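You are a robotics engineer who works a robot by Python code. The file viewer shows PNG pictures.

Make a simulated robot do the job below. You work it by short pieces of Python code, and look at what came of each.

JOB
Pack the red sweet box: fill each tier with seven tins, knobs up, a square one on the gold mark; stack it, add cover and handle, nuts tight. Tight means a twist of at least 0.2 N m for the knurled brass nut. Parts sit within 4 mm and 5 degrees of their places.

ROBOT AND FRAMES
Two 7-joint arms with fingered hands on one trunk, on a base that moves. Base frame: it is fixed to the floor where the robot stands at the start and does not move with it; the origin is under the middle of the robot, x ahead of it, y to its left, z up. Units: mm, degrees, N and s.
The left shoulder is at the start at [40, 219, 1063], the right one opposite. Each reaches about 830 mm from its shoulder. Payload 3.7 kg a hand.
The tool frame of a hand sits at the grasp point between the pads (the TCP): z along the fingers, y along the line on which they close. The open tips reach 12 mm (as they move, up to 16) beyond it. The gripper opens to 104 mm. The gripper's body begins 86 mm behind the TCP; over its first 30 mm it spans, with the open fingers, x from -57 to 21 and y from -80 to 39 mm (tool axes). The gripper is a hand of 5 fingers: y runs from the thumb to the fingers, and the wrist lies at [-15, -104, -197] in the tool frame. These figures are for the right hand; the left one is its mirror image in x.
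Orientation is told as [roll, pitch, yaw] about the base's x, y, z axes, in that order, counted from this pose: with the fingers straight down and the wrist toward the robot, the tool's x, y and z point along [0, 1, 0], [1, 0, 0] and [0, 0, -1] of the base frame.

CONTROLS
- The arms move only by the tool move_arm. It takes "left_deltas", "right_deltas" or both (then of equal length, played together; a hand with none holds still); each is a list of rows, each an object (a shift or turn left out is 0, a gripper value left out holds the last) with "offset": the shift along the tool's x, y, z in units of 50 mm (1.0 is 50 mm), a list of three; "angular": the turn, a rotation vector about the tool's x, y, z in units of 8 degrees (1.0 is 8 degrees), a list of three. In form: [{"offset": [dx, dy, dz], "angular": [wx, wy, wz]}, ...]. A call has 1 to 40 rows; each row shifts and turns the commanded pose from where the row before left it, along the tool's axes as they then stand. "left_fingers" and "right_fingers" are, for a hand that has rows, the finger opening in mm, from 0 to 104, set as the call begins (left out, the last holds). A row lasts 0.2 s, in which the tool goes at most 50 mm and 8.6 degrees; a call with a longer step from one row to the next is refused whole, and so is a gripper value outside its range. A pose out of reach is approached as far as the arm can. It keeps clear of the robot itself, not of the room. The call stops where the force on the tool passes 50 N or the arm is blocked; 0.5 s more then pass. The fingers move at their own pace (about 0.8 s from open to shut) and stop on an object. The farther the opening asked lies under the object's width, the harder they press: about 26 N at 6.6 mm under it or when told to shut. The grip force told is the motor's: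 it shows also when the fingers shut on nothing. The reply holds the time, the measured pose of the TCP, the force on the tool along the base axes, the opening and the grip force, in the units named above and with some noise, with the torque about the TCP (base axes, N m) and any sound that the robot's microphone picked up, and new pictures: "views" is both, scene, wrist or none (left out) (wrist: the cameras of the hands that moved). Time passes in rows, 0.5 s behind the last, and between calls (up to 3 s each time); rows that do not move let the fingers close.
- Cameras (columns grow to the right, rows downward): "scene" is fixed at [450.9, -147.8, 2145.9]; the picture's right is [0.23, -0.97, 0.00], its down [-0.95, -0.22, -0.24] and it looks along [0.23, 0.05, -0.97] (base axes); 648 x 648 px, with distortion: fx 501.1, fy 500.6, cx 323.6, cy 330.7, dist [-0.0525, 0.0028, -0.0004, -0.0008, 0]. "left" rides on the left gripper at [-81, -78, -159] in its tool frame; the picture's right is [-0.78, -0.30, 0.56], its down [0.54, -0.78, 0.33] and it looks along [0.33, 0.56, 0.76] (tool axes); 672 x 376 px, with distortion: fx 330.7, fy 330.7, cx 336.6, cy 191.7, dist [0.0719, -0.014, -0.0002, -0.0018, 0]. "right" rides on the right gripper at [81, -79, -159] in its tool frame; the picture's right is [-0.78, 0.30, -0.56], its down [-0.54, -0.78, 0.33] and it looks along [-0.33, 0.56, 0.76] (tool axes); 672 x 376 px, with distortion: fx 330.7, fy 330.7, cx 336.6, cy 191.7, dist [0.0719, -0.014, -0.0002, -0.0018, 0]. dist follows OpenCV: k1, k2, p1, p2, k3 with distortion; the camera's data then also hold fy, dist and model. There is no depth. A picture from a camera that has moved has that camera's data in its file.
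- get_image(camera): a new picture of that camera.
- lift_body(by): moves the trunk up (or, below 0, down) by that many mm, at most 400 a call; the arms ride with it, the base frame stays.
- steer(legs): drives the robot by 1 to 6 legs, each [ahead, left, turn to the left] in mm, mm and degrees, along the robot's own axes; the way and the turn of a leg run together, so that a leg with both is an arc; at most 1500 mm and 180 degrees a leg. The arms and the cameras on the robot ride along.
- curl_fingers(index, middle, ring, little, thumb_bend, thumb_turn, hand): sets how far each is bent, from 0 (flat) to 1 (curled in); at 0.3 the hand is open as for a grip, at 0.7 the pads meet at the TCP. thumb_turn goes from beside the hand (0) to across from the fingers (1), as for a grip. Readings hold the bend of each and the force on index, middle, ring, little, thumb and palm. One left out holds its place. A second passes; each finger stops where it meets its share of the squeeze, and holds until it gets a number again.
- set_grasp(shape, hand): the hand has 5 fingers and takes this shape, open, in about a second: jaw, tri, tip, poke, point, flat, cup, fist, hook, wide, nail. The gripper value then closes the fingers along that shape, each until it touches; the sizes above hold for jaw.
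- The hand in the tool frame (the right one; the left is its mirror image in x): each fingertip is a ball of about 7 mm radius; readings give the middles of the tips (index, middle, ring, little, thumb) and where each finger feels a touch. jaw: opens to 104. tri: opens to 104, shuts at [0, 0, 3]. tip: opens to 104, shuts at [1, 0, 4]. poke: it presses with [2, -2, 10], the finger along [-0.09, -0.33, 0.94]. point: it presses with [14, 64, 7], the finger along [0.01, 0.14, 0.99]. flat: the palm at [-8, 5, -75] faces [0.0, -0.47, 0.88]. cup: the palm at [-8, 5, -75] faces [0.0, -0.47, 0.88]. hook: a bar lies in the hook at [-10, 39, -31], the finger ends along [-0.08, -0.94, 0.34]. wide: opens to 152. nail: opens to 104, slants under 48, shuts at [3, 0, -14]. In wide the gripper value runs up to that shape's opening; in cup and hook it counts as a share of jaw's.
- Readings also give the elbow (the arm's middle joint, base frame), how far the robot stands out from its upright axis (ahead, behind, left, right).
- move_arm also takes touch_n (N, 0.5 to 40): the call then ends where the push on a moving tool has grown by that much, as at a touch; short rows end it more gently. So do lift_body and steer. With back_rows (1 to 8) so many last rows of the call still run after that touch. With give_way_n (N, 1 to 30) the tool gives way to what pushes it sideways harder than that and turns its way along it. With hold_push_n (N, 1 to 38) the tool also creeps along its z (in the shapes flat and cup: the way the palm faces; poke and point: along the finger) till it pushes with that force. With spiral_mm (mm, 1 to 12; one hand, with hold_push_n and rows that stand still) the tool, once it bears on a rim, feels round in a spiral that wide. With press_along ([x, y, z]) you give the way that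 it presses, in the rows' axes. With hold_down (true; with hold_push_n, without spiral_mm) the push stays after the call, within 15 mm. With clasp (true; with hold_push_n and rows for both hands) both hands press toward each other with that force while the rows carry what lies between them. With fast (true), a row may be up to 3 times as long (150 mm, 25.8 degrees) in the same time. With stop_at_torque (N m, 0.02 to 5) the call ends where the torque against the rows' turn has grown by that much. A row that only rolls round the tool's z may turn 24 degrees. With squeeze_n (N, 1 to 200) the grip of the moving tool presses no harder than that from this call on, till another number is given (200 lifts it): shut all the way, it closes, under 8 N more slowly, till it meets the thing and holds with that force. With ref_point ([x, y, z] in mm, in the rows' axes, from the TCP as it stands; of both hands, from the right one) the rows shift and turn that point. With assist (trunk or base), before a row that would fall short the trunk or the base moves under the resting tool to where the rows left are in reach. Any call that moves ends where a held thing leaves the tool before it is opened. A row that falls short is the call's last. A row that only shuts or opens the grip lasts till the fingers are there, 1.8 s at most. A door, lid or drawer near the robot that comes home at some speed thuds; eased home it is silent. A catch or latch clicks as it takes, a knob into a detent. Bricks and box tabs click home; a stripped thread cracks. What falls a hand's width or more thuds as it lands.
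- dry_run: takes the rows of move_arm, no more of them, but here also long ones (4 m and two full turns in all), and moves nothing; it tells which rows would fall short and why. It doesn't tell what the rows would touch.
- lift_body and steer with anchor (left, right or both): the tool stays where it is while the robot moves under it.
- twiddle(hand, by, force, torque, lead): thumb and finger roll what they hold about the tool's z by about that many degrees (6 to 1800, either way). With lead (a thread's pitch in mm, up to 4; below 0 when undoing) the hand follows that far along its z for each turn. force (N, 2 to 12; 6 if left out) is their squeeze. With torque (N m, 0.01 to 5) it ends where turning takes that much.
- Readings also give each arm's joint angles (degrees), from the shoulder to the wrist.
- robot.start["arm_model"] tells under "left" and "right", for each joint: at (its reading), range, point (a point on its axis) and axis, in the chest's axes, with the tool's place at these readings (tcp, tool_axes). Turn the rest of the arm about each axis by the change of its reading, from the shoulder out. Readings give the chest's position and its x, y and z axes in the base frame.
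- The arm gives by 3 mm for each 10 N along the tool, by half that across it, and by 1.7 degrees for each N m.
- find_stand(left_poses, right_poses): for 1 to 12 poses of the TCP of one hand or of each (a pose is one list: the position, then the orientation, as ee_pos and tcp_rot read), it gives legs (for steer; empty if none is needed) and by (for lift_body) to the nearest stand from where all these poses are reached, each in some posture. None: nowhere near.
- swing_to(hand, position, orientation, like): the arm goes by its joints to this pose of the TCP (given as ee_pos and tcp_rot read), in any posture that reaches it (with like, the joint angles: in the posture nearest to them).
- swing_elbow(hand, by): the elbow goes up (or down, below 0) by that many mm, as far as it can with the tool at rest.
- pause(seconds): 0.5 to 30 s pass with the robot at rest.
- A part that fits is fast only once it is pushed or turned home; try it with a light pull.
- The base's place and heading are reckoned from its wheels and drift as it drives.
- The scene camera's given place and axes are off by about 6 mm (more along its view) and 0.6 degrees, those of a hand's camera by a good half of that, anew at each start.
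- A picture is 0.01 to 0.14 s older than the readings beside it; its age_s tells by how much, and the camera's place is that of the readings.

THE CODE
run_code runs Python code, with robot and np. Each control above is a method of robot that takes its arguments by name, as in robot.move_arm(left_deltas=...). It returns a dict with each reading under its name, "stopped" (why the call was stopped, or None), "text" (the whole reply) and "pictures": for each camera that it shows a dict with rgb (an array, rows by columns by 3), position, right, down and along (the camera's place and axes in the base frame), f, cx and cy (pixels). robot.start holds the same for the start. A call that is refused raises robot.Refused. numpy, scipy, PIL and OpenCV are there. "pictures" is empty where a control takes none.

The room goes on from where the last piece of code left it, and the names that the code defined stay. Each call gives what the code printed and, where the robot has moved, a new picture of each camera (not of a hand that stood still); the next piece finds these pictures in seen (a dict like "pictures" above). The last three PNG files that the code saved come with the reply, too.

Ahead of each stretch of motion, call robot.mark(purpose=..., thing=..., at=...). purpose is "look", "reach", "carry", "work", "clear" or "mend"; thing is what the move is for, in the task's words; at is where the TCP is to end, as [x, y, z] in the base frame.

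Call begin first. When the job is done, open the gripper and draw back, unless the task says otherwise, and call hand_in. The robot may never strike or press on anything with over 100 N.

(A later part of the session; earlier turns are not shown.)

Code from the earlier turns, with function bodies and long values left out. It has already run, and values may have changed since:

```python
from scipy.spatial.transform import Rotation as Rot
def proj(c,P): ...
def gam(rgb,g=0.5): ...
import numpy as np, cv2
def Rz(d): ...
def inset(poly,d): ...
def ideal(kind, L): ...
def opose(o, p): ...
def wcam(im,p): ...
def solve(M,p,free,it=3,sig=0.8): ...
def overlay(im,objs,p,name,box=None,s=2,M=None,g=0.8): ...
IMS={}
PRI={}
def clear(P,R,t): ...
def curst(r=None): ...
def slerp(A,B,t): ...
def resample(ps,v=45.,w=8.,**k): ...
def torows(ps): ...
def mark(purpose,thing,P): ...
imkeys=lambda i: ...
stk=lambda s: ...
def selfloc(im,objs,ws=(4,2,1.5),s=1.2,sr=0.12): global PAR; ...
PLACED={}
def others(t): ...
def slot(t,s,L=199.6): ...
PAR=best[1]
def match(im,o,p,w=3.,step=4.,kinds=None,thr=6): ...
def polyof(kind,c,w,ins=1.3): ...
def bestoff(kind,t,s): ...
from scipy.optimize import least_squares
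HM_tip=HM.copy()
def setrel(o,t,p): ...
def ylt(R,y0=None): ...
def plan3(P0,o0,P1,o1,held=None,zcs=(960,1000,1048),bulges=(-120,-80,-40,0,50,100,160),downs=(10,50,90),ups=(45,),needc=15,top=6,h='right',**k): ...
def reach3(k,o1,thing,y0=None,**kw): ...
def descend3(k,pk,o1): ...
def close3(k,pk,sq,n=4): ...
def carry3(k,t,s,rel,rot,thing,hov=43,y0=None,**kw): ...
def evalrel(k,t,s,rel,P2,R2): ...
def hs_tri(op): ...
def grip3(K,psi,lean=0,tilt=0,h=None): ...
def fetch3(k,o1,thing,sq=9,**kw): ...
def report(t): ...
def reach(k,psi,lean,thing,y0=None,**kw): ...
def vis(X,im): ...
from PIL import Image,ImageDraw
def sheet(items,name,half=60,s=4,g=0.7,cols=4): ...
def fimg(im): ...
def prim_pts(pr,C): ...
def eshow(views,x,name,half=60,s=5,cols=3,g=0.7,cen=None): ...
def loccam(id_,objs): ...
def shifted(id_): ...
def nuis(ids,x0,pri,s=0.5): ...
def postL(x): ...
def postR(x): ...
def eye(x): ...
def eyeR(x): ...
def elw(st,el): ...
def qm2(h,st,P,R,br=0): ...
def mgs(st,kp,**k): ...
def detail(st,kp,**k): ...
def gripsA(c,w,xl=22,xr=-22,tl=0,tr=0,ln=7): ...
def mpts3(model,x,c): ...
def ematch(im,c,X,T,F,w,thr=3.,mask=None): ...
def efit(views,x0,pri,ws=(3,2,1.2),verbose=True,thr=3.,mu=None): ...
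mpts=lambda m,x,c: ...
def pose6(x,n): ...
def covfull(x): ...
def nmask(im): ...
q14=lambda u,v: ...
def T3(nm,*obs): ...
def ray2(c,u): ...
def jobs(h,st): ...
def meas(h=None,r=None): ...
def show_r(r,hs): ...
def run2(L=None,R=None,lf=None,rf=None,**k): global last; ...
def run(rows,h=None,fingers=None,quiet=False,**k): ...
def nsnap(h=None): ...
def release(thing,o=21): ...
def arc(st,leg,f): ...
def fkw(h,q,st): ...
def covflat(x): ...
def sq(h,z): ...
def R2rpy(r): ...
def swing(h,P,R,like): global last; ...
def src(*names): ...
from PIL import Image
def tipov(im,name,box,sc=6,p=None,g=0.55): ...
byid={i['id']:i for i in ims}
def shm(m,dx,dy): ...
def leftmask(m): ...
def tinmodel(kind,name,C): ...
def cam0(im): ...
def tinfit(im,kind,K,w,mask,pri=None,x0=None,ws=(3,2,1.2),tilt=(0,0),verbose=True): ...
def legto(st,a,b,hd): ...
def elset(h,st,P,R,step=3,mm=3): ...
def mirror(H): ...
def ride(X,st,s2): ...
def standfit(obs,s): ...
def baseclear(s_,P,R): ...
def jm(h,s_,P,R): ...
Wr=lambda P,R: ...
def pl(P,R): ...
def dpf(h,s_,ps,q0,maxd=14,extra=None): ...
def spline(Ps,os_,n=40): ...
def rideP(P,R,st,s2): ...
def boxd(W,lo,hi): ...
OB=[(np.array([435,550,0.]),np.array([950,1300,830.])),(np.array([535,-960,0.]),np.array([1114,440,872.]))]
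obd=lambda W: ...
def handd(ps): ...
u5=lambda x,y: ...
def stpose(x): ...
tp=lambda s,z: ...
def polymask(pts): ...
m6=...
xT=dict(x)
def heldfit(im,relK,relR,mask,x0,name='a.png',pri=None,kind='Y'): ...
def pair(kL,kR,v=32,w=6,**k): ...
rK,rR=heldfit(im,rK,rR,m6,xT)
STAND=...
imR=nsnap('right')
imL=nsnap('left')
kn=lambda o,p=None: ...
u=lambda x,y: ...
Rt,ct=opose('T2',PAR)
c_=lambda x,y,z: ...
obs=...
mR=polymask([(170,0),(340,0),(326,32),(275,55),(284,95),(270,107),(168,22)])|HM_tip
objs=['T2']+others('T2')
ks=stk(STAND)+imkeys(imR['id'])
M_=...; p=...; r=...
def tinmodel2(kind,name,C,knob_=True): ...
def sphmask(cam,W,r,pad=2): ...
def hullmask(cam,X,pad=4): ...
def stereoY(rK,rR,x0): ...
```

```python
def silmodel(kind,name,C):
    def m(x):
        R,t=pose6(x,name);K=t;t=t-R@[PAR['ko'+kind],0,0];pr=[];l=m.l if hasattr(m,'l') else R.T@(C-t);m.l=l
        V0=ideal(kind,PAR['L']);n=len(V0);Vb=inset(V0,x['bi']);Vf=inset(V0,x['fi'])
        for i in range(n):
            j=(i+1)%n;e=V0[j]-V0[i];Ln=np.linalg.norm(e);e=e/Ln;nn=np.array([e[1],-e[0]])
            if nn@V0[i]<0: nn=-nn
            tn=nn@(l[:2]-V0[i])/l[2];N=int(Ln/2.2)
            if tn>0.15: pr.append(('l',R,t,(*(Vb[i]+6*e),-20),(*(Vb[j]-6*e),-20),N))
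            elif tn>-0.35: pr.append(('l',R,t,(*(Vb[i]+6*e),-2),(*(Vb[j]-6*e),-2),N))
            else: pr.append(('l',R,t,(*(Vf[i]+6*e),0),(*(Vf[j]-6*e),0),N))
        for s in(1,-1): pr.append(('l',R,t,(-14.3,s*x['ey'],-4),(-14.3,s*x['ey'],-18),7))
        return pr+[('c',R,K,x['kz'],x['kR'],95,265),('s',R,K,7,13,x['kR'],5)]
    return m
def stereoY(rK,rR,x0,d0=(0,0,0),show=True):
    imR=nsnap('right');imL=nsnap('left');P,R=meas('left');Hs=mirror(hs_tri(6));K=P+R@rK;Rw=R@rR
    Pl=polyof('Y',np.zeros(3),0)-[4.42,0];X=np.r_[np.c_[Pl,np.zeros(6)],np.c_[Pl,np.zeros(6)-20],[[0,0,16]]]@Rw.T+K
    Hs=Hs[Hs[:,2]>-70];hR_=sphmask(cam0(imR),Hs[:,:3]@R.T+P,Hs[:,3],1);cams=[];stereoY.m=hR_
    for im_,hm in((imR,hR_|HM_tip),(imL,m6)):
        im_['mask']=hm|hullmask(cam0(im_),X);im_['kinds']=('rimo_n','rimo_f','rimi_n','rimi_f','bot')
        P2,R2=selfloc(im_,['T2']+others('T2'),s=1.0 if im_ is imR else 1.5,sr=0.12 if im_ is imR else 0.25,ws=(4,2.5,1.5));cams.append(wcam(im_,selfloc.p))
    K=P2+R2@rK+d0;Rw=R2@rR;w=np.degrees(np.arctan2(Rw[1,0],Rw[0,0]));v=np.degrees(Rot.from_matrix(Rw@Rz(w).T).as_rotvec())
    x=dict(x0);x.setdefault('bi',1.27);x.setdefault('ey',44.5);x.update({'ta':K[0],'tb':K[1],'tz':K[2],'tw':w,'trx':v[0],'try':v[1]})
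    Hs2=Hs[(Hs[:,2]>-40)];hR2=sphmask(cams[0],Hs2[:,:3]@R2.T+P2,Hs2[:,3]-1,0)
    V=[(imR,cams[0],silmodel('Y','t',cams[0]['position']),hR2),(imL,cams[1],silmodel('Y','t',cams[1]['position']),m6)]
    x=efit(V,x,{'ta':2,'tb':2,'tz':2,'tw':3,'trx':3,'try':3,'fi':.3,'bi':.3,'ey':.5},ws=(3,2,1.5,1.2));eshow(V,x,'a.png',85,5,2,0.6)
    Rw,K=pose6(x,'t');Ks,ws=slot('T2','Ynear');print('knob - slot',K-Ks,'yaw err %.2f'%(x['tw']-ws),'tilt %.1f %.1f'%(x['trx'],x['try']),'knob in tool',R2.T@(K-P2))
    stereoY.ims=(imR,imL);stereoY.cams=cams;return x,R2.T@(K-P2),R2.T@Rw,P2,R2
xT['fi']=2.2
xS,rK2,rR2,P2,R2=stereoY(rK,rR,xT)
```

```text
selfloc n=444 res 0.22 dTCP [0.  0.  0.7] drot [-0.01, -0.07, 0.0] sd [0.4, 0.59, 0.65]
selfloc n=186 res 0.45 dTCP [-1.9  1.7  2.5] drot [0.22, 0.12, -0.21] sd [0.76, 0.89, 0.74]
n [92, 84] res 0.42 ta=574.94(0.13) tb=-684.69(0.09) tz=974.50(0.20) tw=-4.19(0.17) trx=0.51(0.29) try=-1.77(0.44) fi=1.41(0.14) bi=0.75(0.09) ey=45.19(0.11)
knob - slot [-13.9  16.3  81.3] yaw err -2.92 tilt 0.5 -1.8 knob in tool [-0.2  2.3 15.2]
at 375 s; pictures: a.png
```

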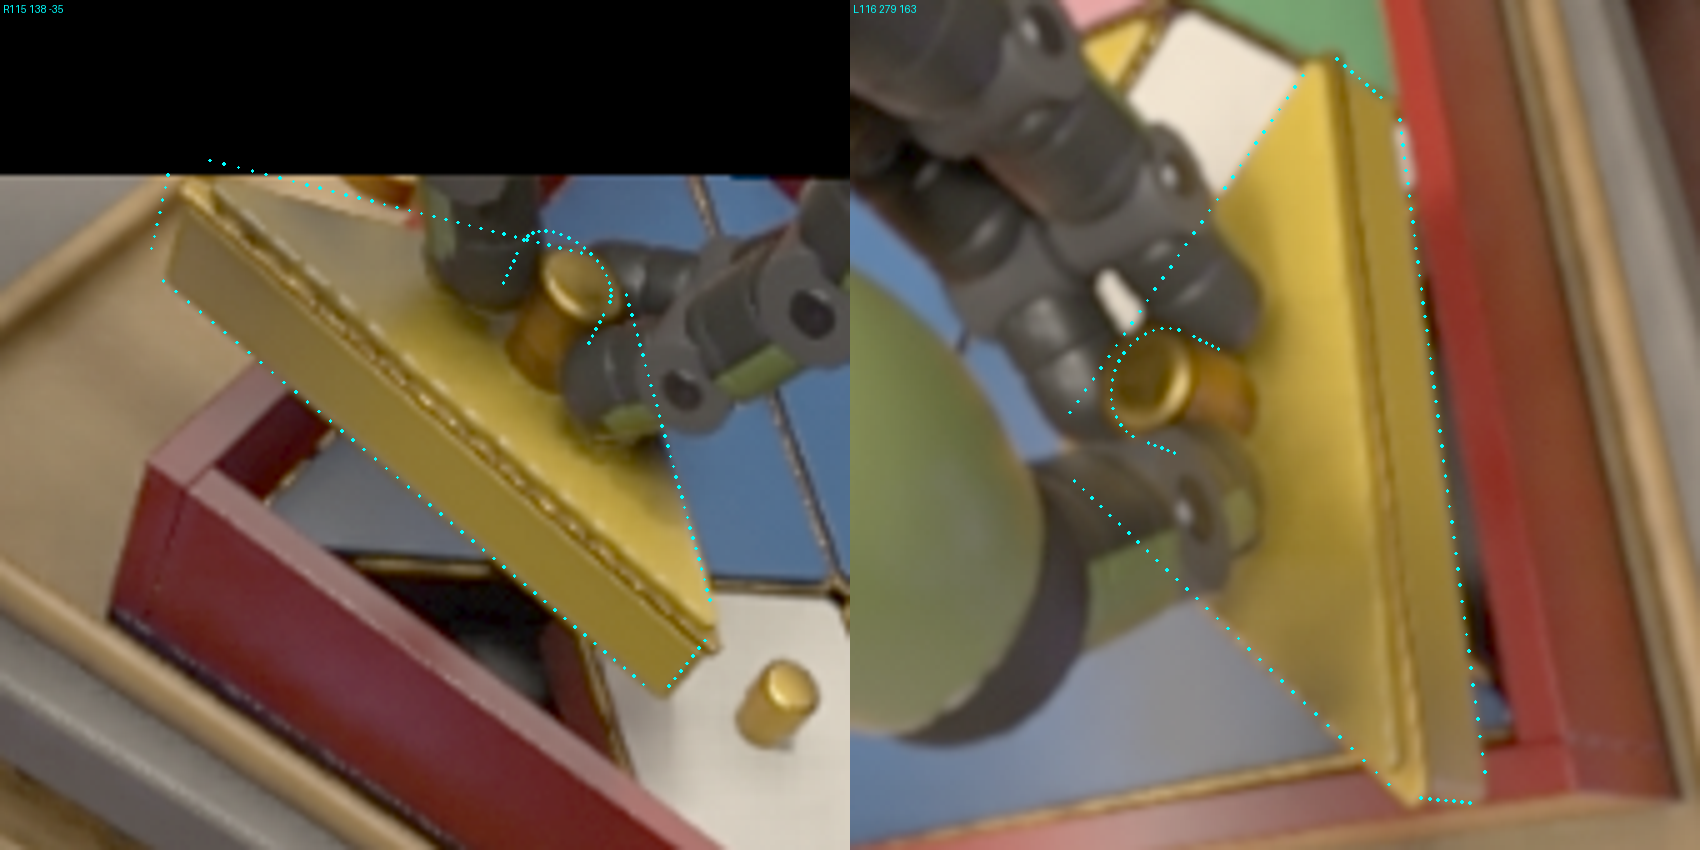

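```python
imR,imL=stereoY.ims;cR,cL=stereoY.cams
uR=lambda x,y:np.array([138+x/5-.5,-35+y/5-.5]);uL=lambda x,y:np.array([279+(x-850)/5-.5,163+y/5-.5])
for nm,a,b in(('knob top',uR(582,283),uL(1152,383)),('end +b bottom',uR(165,278),uL(1483,793)),('end -b bottom',uR(665,697),uL(1398,100)),('end +b top',uR(182,188),uL(1412,802)),('end -b top',uR(718,648),uL(1335,55))):
    r=least_squares(lambda X:np.r_[proj(cR,X[None])[0]-a,proj(cL,X[None])[0]-b],[575,-685,970.]);print(nm,r.x,r.fun.round(1))
overlay(imL,['T2']+others('T2'),selfloc.p,'b.png',(170,60,470,376),3.5,selfloc.M,g=0.6)
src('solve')
```

```text
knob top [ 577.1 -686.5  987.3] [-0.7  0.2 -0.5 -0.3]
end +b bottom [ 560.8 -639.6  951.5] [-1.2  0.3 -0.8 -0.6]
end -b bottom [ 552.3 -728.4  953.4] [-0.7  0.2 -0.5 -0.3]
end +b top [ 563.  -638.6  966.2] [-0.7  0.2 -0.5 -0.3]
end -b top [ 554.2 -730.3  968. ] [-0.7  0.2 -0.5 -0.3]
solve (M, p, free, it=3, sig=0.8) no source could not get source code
at 375 s; pictures: b.png
```

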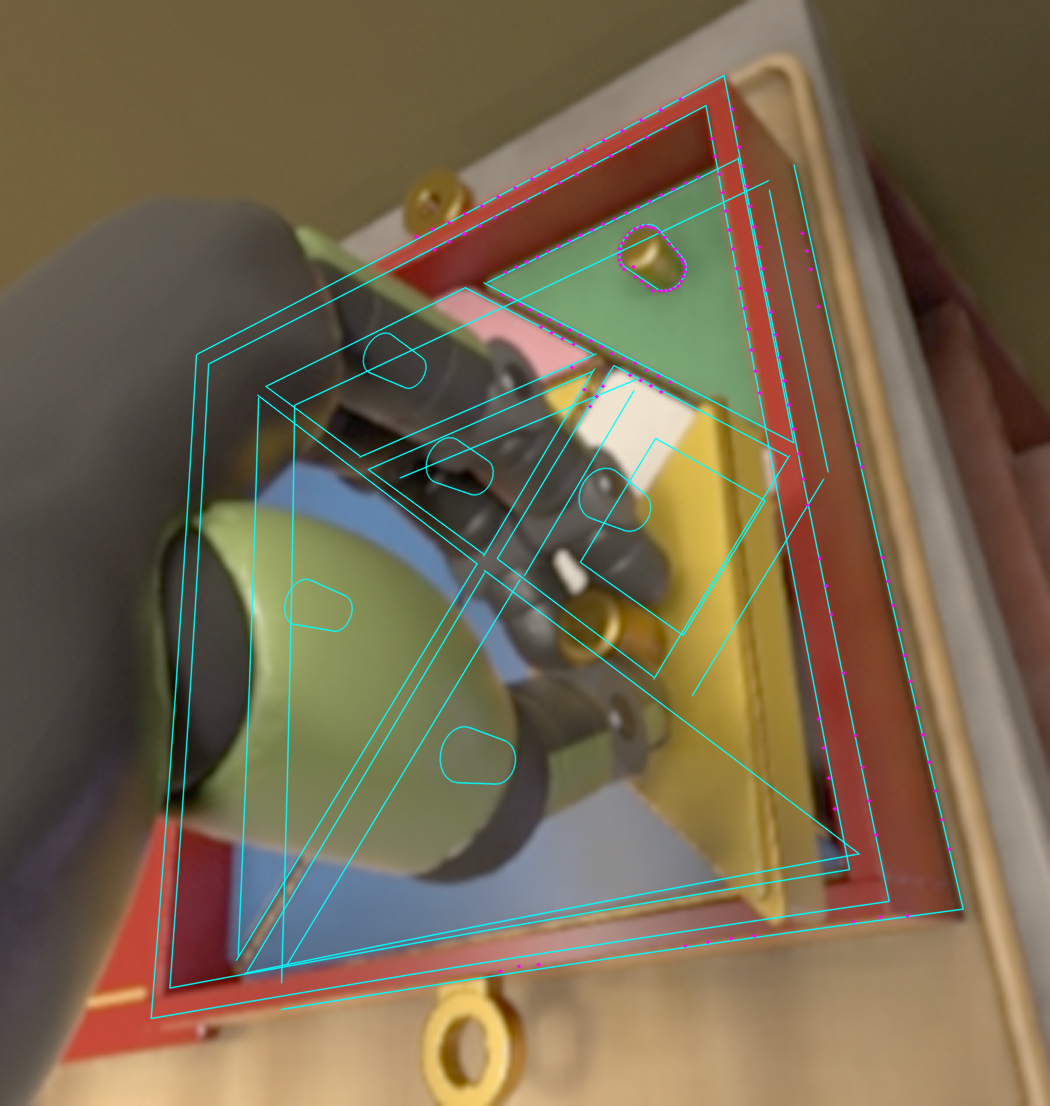

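```python
Image.fromarray(gam(imL['c']['rgb'][270:376,180:470],0.6)).resize((1740,636),Image.BICUBIC).save('a.png')
print({k_:PRI[k_] for k_ in imkeys(imL['id'])});print([ (i['id'],i['stand'],i['r']['clock']) for i in (IMS.values() if isinstance(IMS,dict) else IMS) if i['cam']=='left' and 'r' in i])
```

```text
{'L116.x': (0, 0.35), 'L116.y': (0, 0.35), 'L116.z': (0, 0.35), 'L116.rx': (0, 0.08), 'L116.ry': (0, 0.08), 'L116.rz': (0, 0.08)}
[('L0', 0, 0.0), ('L2', 1, 11.9), ('L94', 1, 307.1), ('L95', 1, 309.0), ('L96', 1, 309.0), ('L97', 1, 311.1), ('L98', 1, 311.1), ('L99', 1, 314.4), ('L100', 1, 321.5), ('L101', 2, 326.8), ('L103', 3, 334.3), ('L104', 3, 344.0), ('L105', 3, 350.1), ('L106', 3, 351.7), ('L107', 3, 354.0), ('L108', 3, 355.9), ('L109', 3, 361.3), ('L110', 3, 370.3), ('L112', 4, 375.2), ('L114', 4, 375.2), ('L116', 4, 375.2)]
at 375 s; pictures: a.png
```

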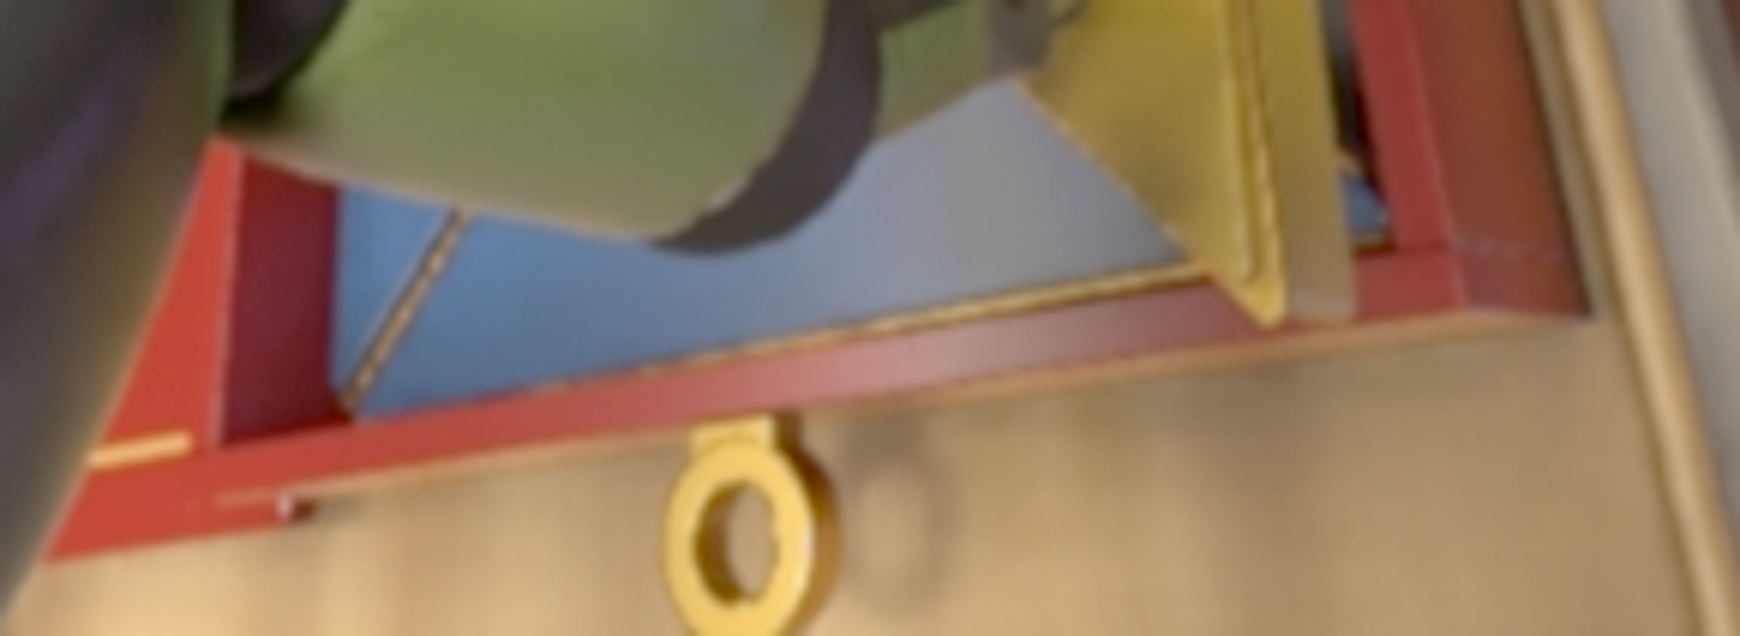

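```python
u6=lambda x,y:np.array([180+x/6-.5,270+y/6-.5]);u35=lambda x,y:np.array([170+x/3.5-.5,60+y/3.5-.5]);Rt,ct=opose('T2',PAR);q_=lambda x,y,z:ct+Rt@[x,y,z];wo,wi=107.26,100.54
pts=[(q_(-wo,wo,0),u6(1462,306)),(q_(-wi,wi,0),u6(1392,248)),(q_(-wo,wo,-47),u6(1590,318)),(q_(wi,wi,0),u6(222,443)),(q_(0,121.6,-4),u6(738,541)),(q_(-wo,-wo,0),u35(728,78)),(q_(-wi,-wi,0),u35(709,106)),(q_(0,-121.6,-4),u35(433,202))]
lck=['lc.'+f for f in('x','y','z','rx','ry','rz')];LC0={k_:PAR[k_] for k_ in lck}
def f(v):
    p=dict(PAR);p.update(zip(lck,v-10));c=wcam(imL,p)
    return np.r_[np.concatenate([proj(c,X[None])[0]-uv for X,uv in pts])/0.6,((v-10)-[LC0[k_] for k_ in lck])/[3,3,4,.2,.2,.2]]
r=least_squares(f,np.array([PAR[k_] for k_ in lck])+10,diff_step=1e-4);print((r.x-10).round(2),(r.fun[:16]*.6).round(1))
p=dict(PAR);p.update(zip(lck,r.x-10));L94=byid['L94'];L94['kinds']=('rimo_n','rimo_f','rimi_n','rimi_f','bot')
ks=lck+imkeys(imL['id'])+imkeys('L94')
for w in(2,1.5,1.2):
    M_=[(imL,o,match(imL,o,p,w=w,step=3)) for o in['T2']+others('T2')]+[(L94,'T1',match(L94,'T1',p,w=w,step=2))];p,sd_,r=solve(M_,p,ks)
print(len(r),np.std(r),{k_:(round(float(p[k_]),2),round(float(sd_[k_]),2)) for k_ in ks[:12]})
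overlay(imL,['T2']+others('T2'),p,'b.png',(170,60,470,376),3.5,M_[:-1],g=0.6);overlay(L94,['T1'],p,'a.png',(60,0,220,120),6,M_[-1:],g=0.6);pLC=p
```

```text
[ 0.9  3.3 -0.7 -0.3  0.3 -0.1] [ 0.1  0.2  0.4  0.5  0.4  0.2 -0.4  0.1 -0.2 -1.5 -0.4 -0.5 -0.2  0.1 -0.   1. ]
256 0.314568594163214 {'lc.x': (0.65, 0.78), 'lc.y': (2.95, 1.0), 'lc.z': (0.12, 0.84), 'lc.rx': (-0.39, 0.14), 'lc.ry': (0.27, 0.11), 'lc.rz': (0.02, 0.11), 'L116.x': (-0.06, 0.34), 'L116.y': (0.07, 0.34), 'L116.z': (-0.11, 0.34), 'L116.rx': (0.06, 0.07), 'L116.ry': (0.03, 0.07), 'L116.rz': (-0.04, 0.07)}
at 375 s; pictures: b.png, a.png
```

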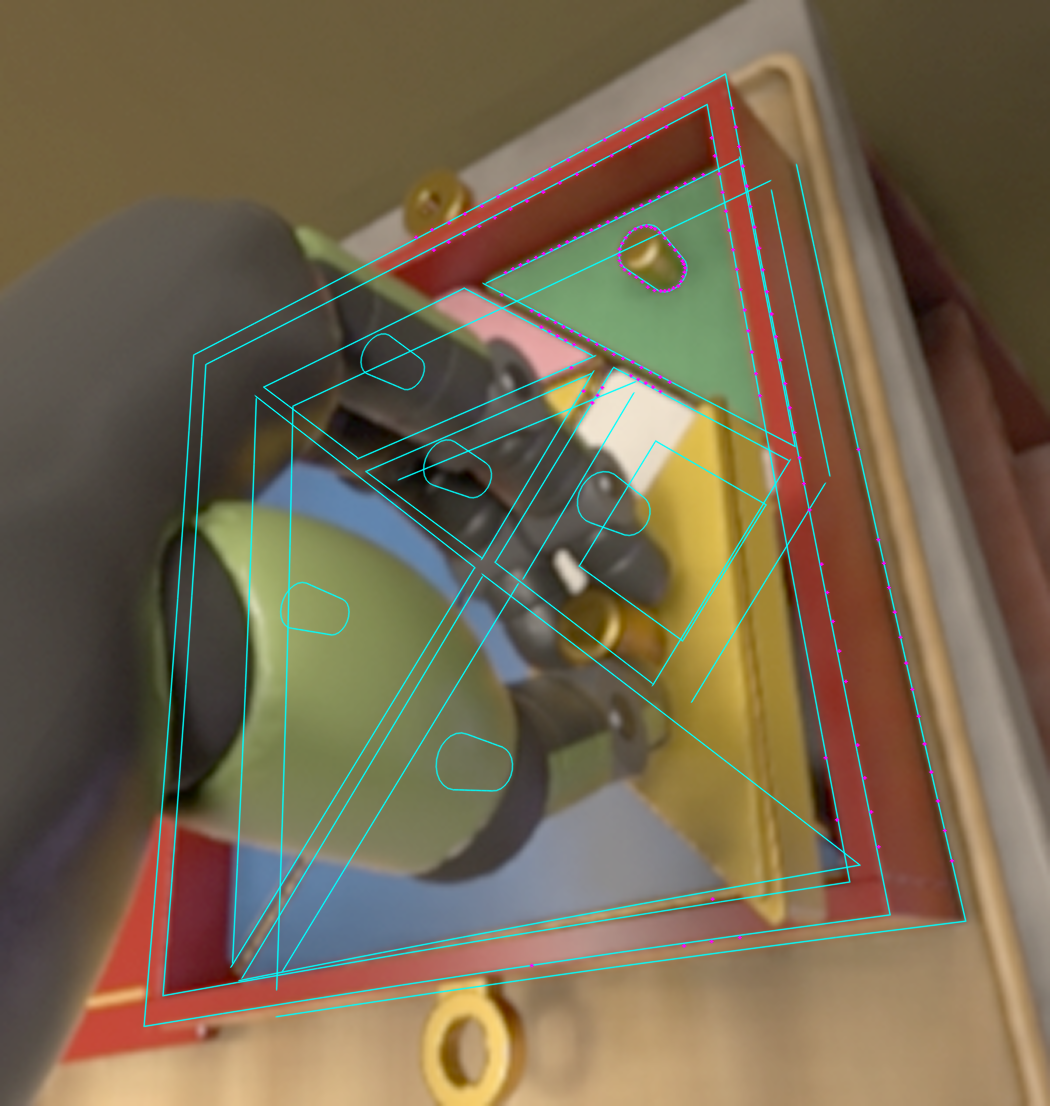

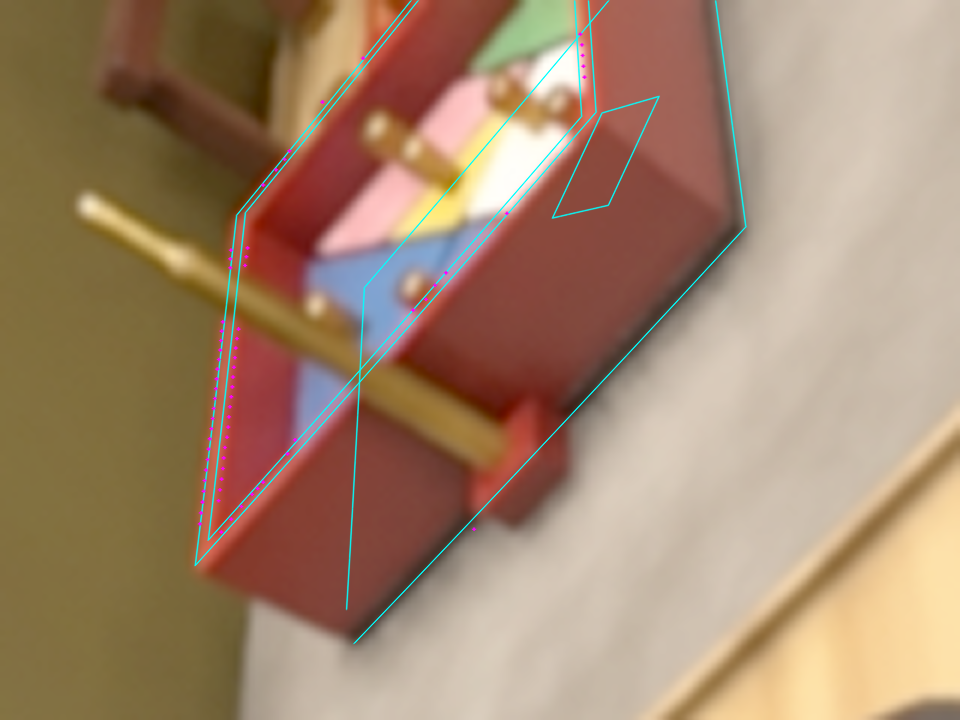

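```python
PAR.update({k_:pLC[k_] for k_ in lck});cL=wcam(imL,pLC);T_=[]
for nm,a,b in(('knob top',uR(582,283),uL(1152,383)),('end +b bottom',uR(165,278),uL(1483,793)),('end -b bottom',uR(665,697),uL(1398,100)),('end +b top',uR(182,188),uL(1412,802)),('end -b top',uR(718,648),uL(1335,55))):
    r=least_squares(lambda X:np.r_[proj(cR,X[None])[0]-a,proj(cL,X[None])[0]-b],[575,-685,970.]);print(nm,r.x,r.fun.round(1));T_.append(r.x)
Lp=np.array([[0,0,15.8],[-19.3,44.5,-20],[-19.3,-44.5,-20],[-19.3,45,-3],[-19.3,-45,-3]]);T_=np.array(T_)
Rw=Rot.align_vectors(T_-T_.mean(0),Lp-Lp.mean(0))[0].as_matrix();K=T_.mean(0)-Rw@Lp.mean(0);P,R=meas('left');rK,rR=R.T@(K-P),R.T@Rw;print(rK,Rot.from_matrix(Rw).as_euler('xyz',degrees=True))
xS,rK2,rR2,P2,R2=stereoY(rK,rR,xT)
```

```text
knob top [ 574.7 -686.8  989.4] [-0.6  0.2 -0.5 -0.3]
end +b bottom [ 558.1 -641.3  955.2] [-0.1  0.  -0.1 -0.1]
end -b bottom [ 551.4 -728.4  954.6] [-0.4  0.1 -0.3 -0.2]
end +b top [ 560.1 -640.2  969.9] [ 0.3 -0.1  0.2  0.1]
end -b top [ 553.3 -730.3  969. ] [-0.5  0.2 -0.4 -0.3]
[-2.   2.  13.9] [ 0.5  1.4 -4.4]
selfloc n=447 res 0.22 dTCP [-0.   0.   0.7] drot [-0.0, -0.06, 0.0] sd [0.4, 0.59, 0.64]
selfloc n=187 res 0.44 dTCP [-1.   2.2  2.9] drot [0.26, 0.07, -0.17] sd [0.76, 0.9, 0.76]
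n [93, 84] res 0.40 ta=574.87(0.13) tb=-685.35(0.08) tz=974.68(0.20) tw=-3.52(0.16) trx=1.67(0.27) try=-2.02(0.45) fi=1.61(0.13) bi=0.59(0.09) ey=45.67(0.09)
knob - slot [-14.   15.6  81.5] yaw err -2.25 tilt 1.7 -2.0 knob in tool [-1.4  3.2 15.4]
at 375 s; pictures: a.png
```

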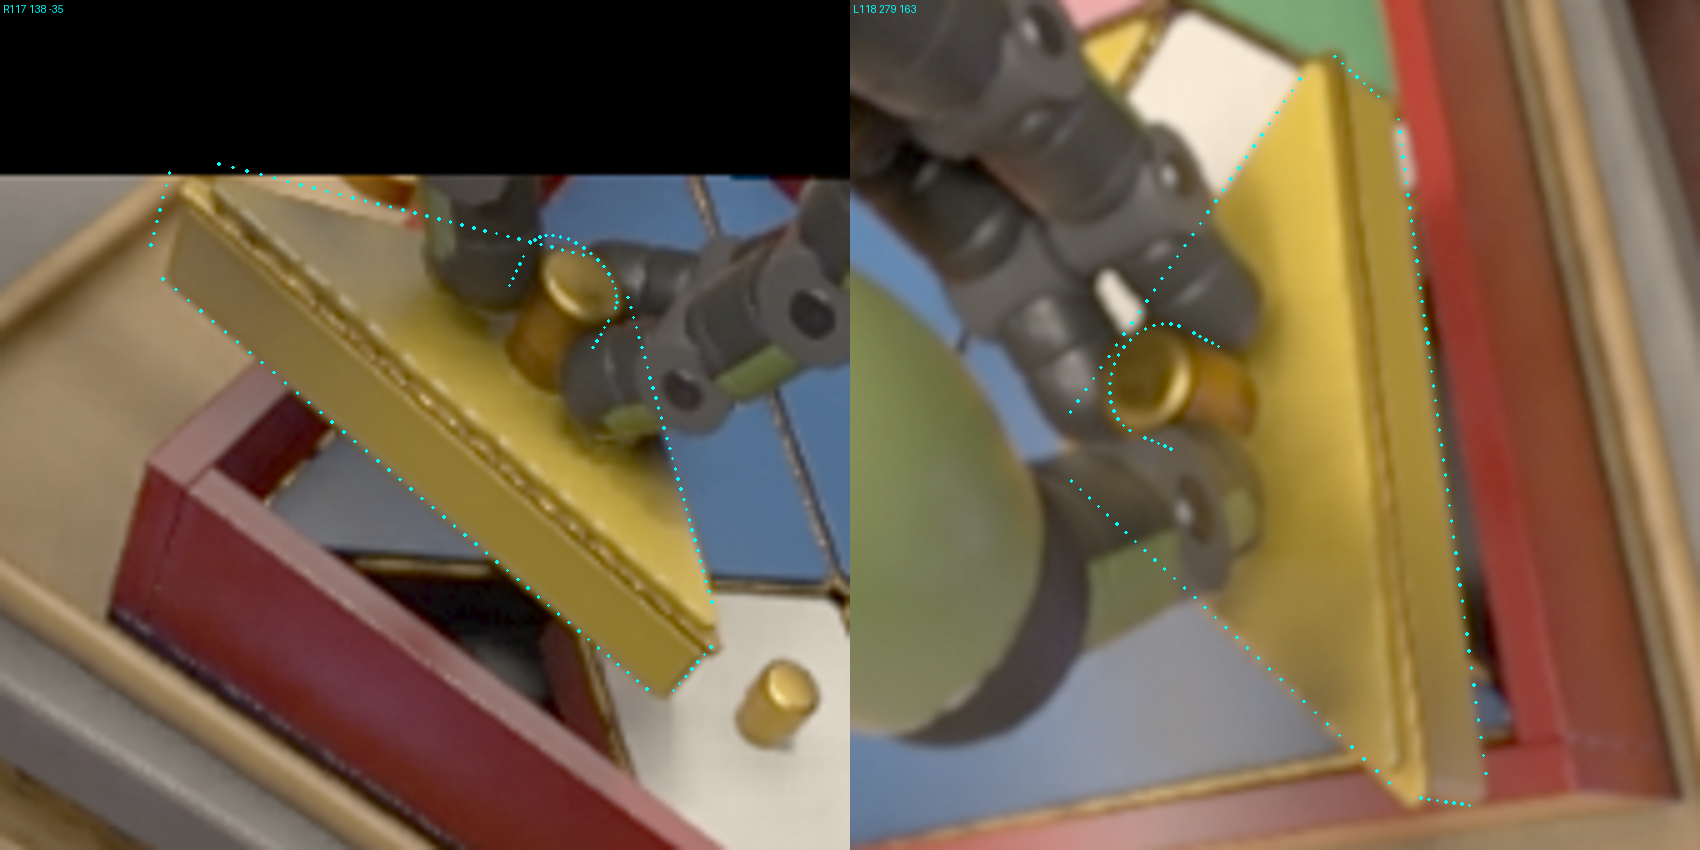

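```python
P,R=meas('left');Kc=P+R@rK;Rw=R@rR;wc=np.degrees(np.arctan2(Rw[1,0],Rw[0,0]));Ks,ws=slot('T2','Ynear');dR=Rz(ws-wc)
Rt_=dR@R;tgt=lambda d:(Ks+d-Rt_@rK,Rt_);print(Kc-Ks,wc,ylt(Rt_))
HS=mirror(hs_tri(8));print('clear',clear(*tgt(np.array([0,-1,0])),'T2'))
key=[(P,R),(tgt(np.array([0,2,60]))[0],slerp(R,Rt_,.9)),tgt(np.array([3.3,-1,48])),tgt(np.array([3.3,-1,36])),tgt(np.array([1.5,-1,25]))]
mark('carry','small yellow tin',tgt(np.zeros(3))[0]);run(torows(resample(key,7,3,e0=.4,e1=.3,acc=.4)),touch_n=4);print(meas()[0]-key[-1][0])
imR=nsnap('right');imL=nsnap('left');P,R=meas('left');K=P+R@rK;Rw=R@rR
def twoview(imR,imL,pts,half=85,s=5,name='a.png',cams=None):
    T=[];org=[]
    for im_,c in zip((imR,imL),cams or (cam0(imR),cam0(imL))):
        uv=proj(c,pts);u0=np.round((uv.min(0)+uv.max(0))/2-half).astype(int);org.append(u0)
        a=Image.fromarray(gam(im_['c']['rgb'],.6)).crop((*u0,*(u0+2*half))).resize((2*half*s,)*2,Image.BICUBIC);d=ImageDraw.Draw(a)
        for q in (uv-u0+.5)*s: d.ellipse([q[0]-2,q[1]-2,q[0]+2,q[1]+2],fill=(0,255,255))
        T.append(np.array(a))
    Image.fromarray(np.hstack(T)).save(name);print(org);return org
gapp=np.array([q_(-wo,wo,0),q_(-wi,wi,0),q_(-wo,-wo,0)][:2]+[kn('W2_p'),kn('G1_p')])
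org=twoview(imR,imL,np.r_[Lp@Rw.T+K,gapp[:3]])
```

```text
[-13.8  14.3  80.1] -4.350102159614063 [-73.3   0.    0.4]
clear -10.625
L t=378.2 P [ 593.1 -699.6  931. ] ylt [-73.2  -0.2   0.4] F [0.1, 0.7, -1.0] M [0.03, -0.04, 0.01] open 5.8 grip 7.9 [6.2, 2.5, 0.1, 0.0, 6.0, 0.1] q [69, 8, -72, 92, 48, -75, 36] elb [ 652. -318. 1064.]
[ 1.4 -0.  -1.1]
[array([146,  11]), array([286, 177])]
at 378 s; pictures: scene, left, a.png
```

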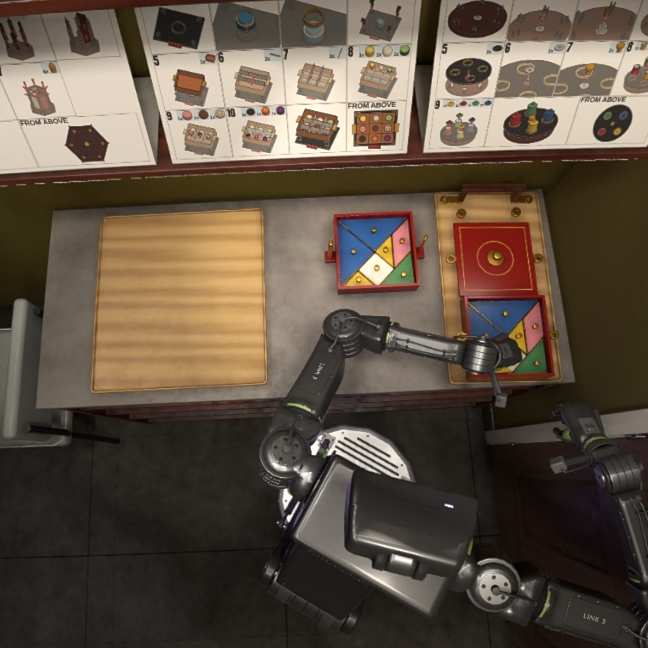

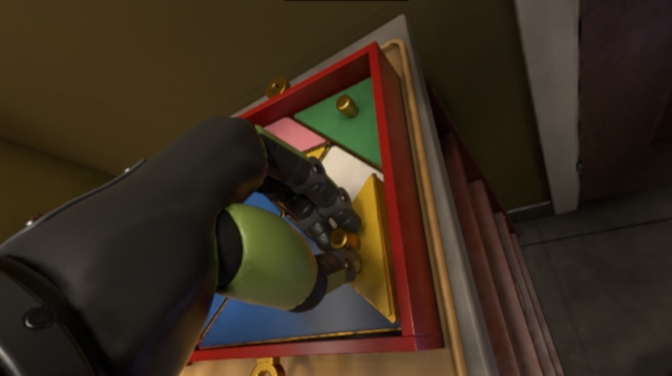

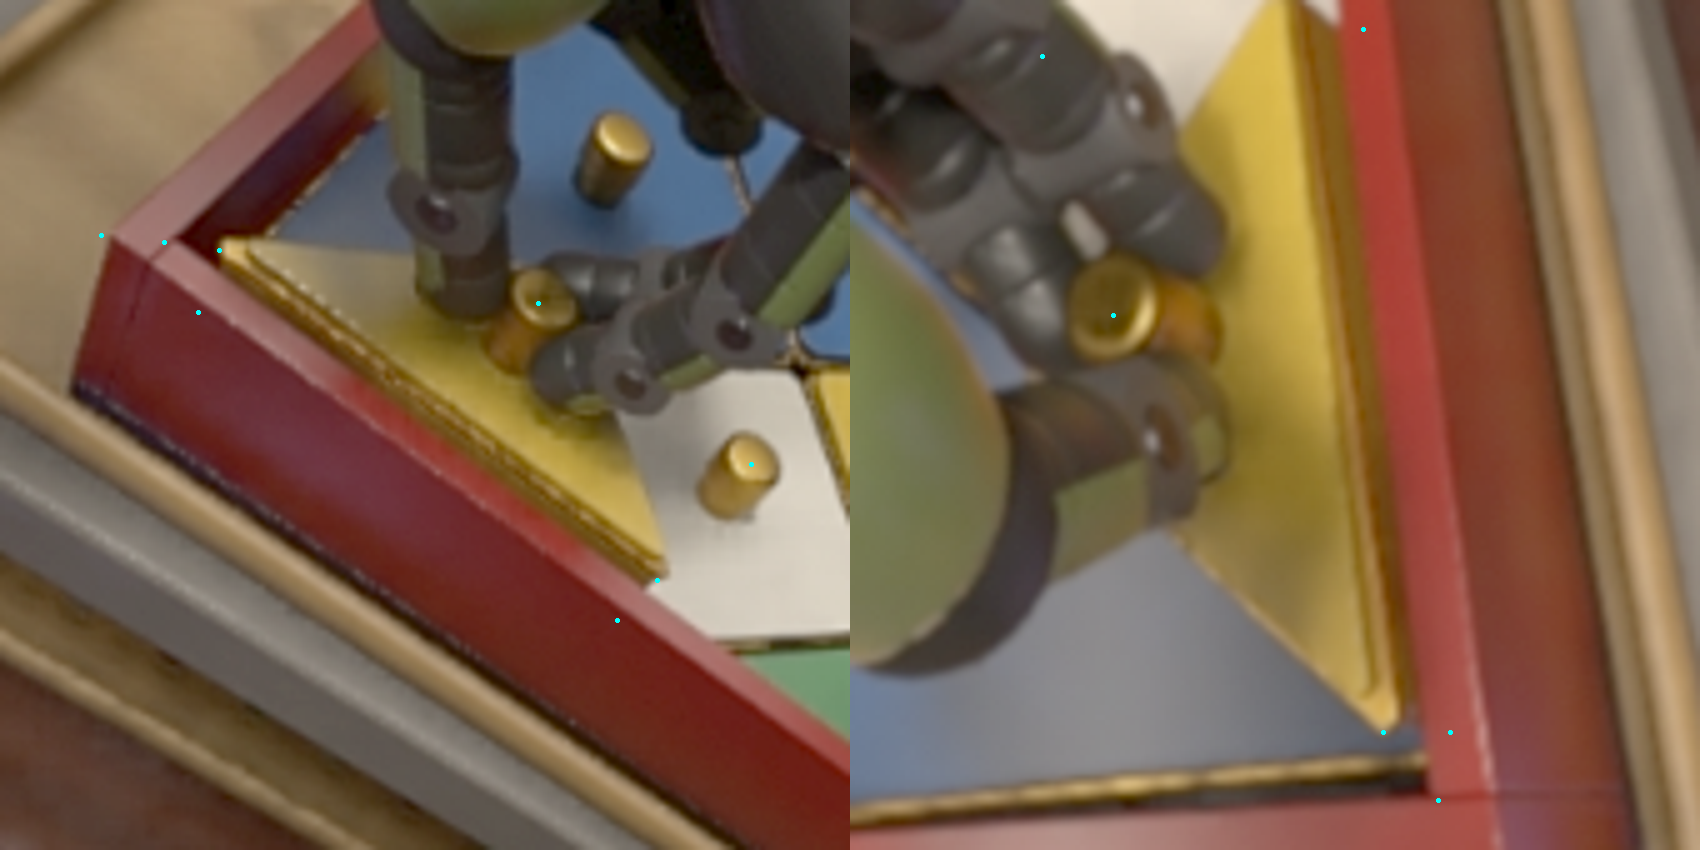

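```python
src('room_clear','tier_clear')
byid={i['id']:i for i in (IMS.values() if isinstance(IMS,dict) else IMS)}
def loc(im_,objs,**k):
    ks=imkeys(im_['id']);p=dict(PAR);old={k_:PRI[k_] for k_ in ks}
    for k_ in ks: PRI[k_]=(0,k.get('s',1.2) if '.r' not in k_ else k.get('sr',.12))
    for w in k.get('ws',(2.5,1.5,1.2)):
        M_=[(im_,o,match(im_,o,p,w=w,step=3)) for o in objs];p,sd_,r=solve(M_,p,ks)
    PRI.update(old);print(im_['id'],len(r),np.std(r).round(2),np.round([p[k_] for k_ in ks],2).tolist());return p,M_
p93,M93=loc(byid['R93'],others('T2'));uv=proj(wcam(byid['R93'],p93),np.array([q_(-wi,wi,0),q_(-wi,0,0),q_(-wi,-wi,0)]));print(uv)
overlay(byid['R93'],['T2']+others('T2'),p93,'a.png',(40,180,360,376),5,M93,g=0.6)
```

```text
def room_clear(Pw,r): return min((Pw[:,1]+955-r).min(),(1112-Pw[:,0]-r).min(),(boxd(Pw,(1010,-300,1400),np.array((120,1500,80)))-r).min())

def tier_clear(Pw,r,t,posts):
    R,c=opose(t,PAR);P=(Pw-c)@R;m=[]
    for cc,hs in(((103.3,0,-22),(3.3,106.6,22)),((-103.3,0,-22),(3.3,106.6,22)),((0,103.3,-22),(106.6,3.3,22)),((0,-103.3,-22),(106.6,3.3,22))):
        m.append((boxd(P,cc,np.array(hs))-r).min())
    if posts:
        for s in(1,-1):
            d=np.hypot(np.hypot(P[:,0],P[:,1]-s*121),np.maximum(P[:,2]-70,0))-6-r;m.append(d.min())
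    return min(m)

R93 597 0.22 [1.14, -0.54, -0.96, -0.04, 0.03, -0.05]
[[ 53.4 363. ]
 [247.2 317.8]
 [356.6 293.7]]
at 378 s; pictures: a.png
```

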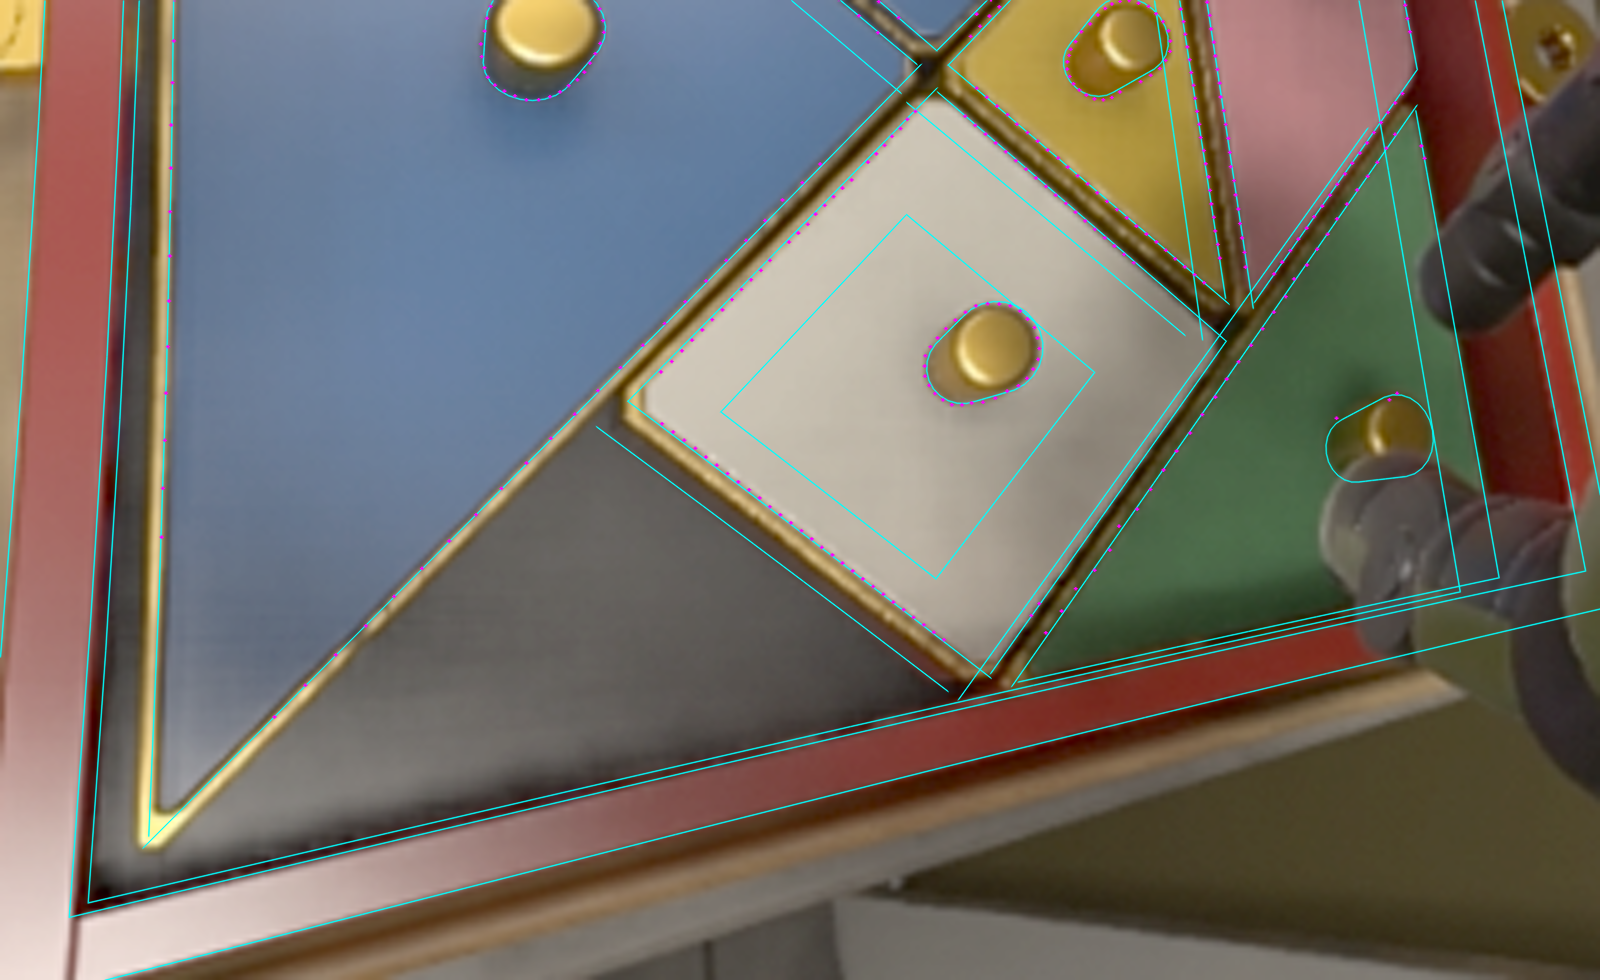

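```python
boxlh=boxd
def boxd(P,c,h): return np.linalg.norm(np.maximum(np.abs(P-np.array(c))-h,0),axis=-1)
obd=lambda W:np.min([boxlh(W,*o) for o in OB],axis=0)
print('clear',clear(*tgt(np.array([0,-1,0])),'T2'))
def jointY(imR,imL,rK,rR,ws=(2.5,1.5,1.2)):
    P,R=meas('left',imL['r']);K=P+R@rK;Rw=R@rR;Hs=mirror(hs_tri(6));Hs=Hs[Hs[:,2]>-110];o='Y1_h'
    Pl=polyof('Y',np.zeros(3),0)-[4.42,0];X=np.r_[np.c_[Pl,np.zeros(6)],np.c_[Pl,np.zeros(6)-20],[[0,0,16]]]@Rw.T+K
    hR_=sphmask(cam0(imR),Hs[:,:3]@R.T+P,Hs[:,3],1)|HM_tip;p=dict(PAR);w=np.degrees(np.arctan2(Rw[1,0],Rw[0,0]));v=np.degrees(Rot.from_matrix(Rw@Rz(w).T).as_rotvec());t=K-Rw@[PAR['koY'],0,0]
    kt=[o+f for f in('.a','.b','.z','.w','.rx','.ry')];p.update(zip(kt,[*t,w,v[0],v[1]]));PRI.update({k_:(p[k_],s_) for k_,s_ in zip(kt,(2,2,1.5,3,1.5,1.5))})
    kc=imkeys(imR['id'])+imkeys(imL['id']);old={k_:PRI[k_] for k_ in kc}
    for k_ in kc: PRI[k_]=(0,1. if '.r' not in k_ else .12)
    for w in ws:
        M_=[]
        for im_,hm,kd in((imR,hR_,('near','far','knob')),(imL,m6,('far','knob'))):
            im_['mask']=hm|hullmask(cam0(im_),X,2);im_['kinds']=('rimo_n','rimo_f','rimi_n','rimi_f','bot')
            M_+=[(im_,q,match(im_,q,p,w=w,step=3)) for q in['T2']+others('T2')]
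            im_['mask']=hm if im_ is imL else sphmask(cam0(imR),Hs[:,:3]@R.T+P,Hs[:,3]-1.5,0);M_.append((im_,o,match(im_,o,p,w=w,step=2,kinds=kd)))
        p,sd_,r=solve(M_,p,kt+kc)
    PRI.update(old);Rw,t=opose(o,p);K=t+Rw@[PAR['koY'],0,0];Ks,ws_=slot('T2','Ynear')
    print('n',len(r),'res %.2f'%np.std(r),'knob - slot',K-Ks,'yaw err %.2f'%(p[o+'.w']-ws_),'tilt %.1f %.1f'%(p[o+'.rx'],p[o+'.ry']),'sd',np.round([sd_[k_] for k_ in kt],2).tolist(),'cams',np.round([p[k_] for k_ in kc],2).tolist())
    overlay(imR,['T2',o,'W2_p','B1_p'],p,'a.png',(146,30,316,160),7,[m for m in M_ if m[0] is imR],g=0.6);overlay(imL,['T2',o,'W2_p','B1_p'],p,'b.png',(280,140,456,360),5,[m for m in M_ if m[0] is imL],g=0.6)
    return K,Rw,p
Kj,Rj,pj=jointY(imR,imL,rK,rR)
```

```text
clear 8.302649367264468
n 818 res 0.27 knob - slot [ 2.4 -0.9 24.8] yaw err 0.78 tilt 0.3 0.7 sd [0.65, 0.31, 0.75, 0.78, 0.94, 0.84] cams [-1.29, 0.16, 0.14, 0.04, 0.03, -0.01, -0.99, 0.19, 0.52, 0.03, 0.0, -0.11]
at 378 s; pictures: a.png, b.png
```

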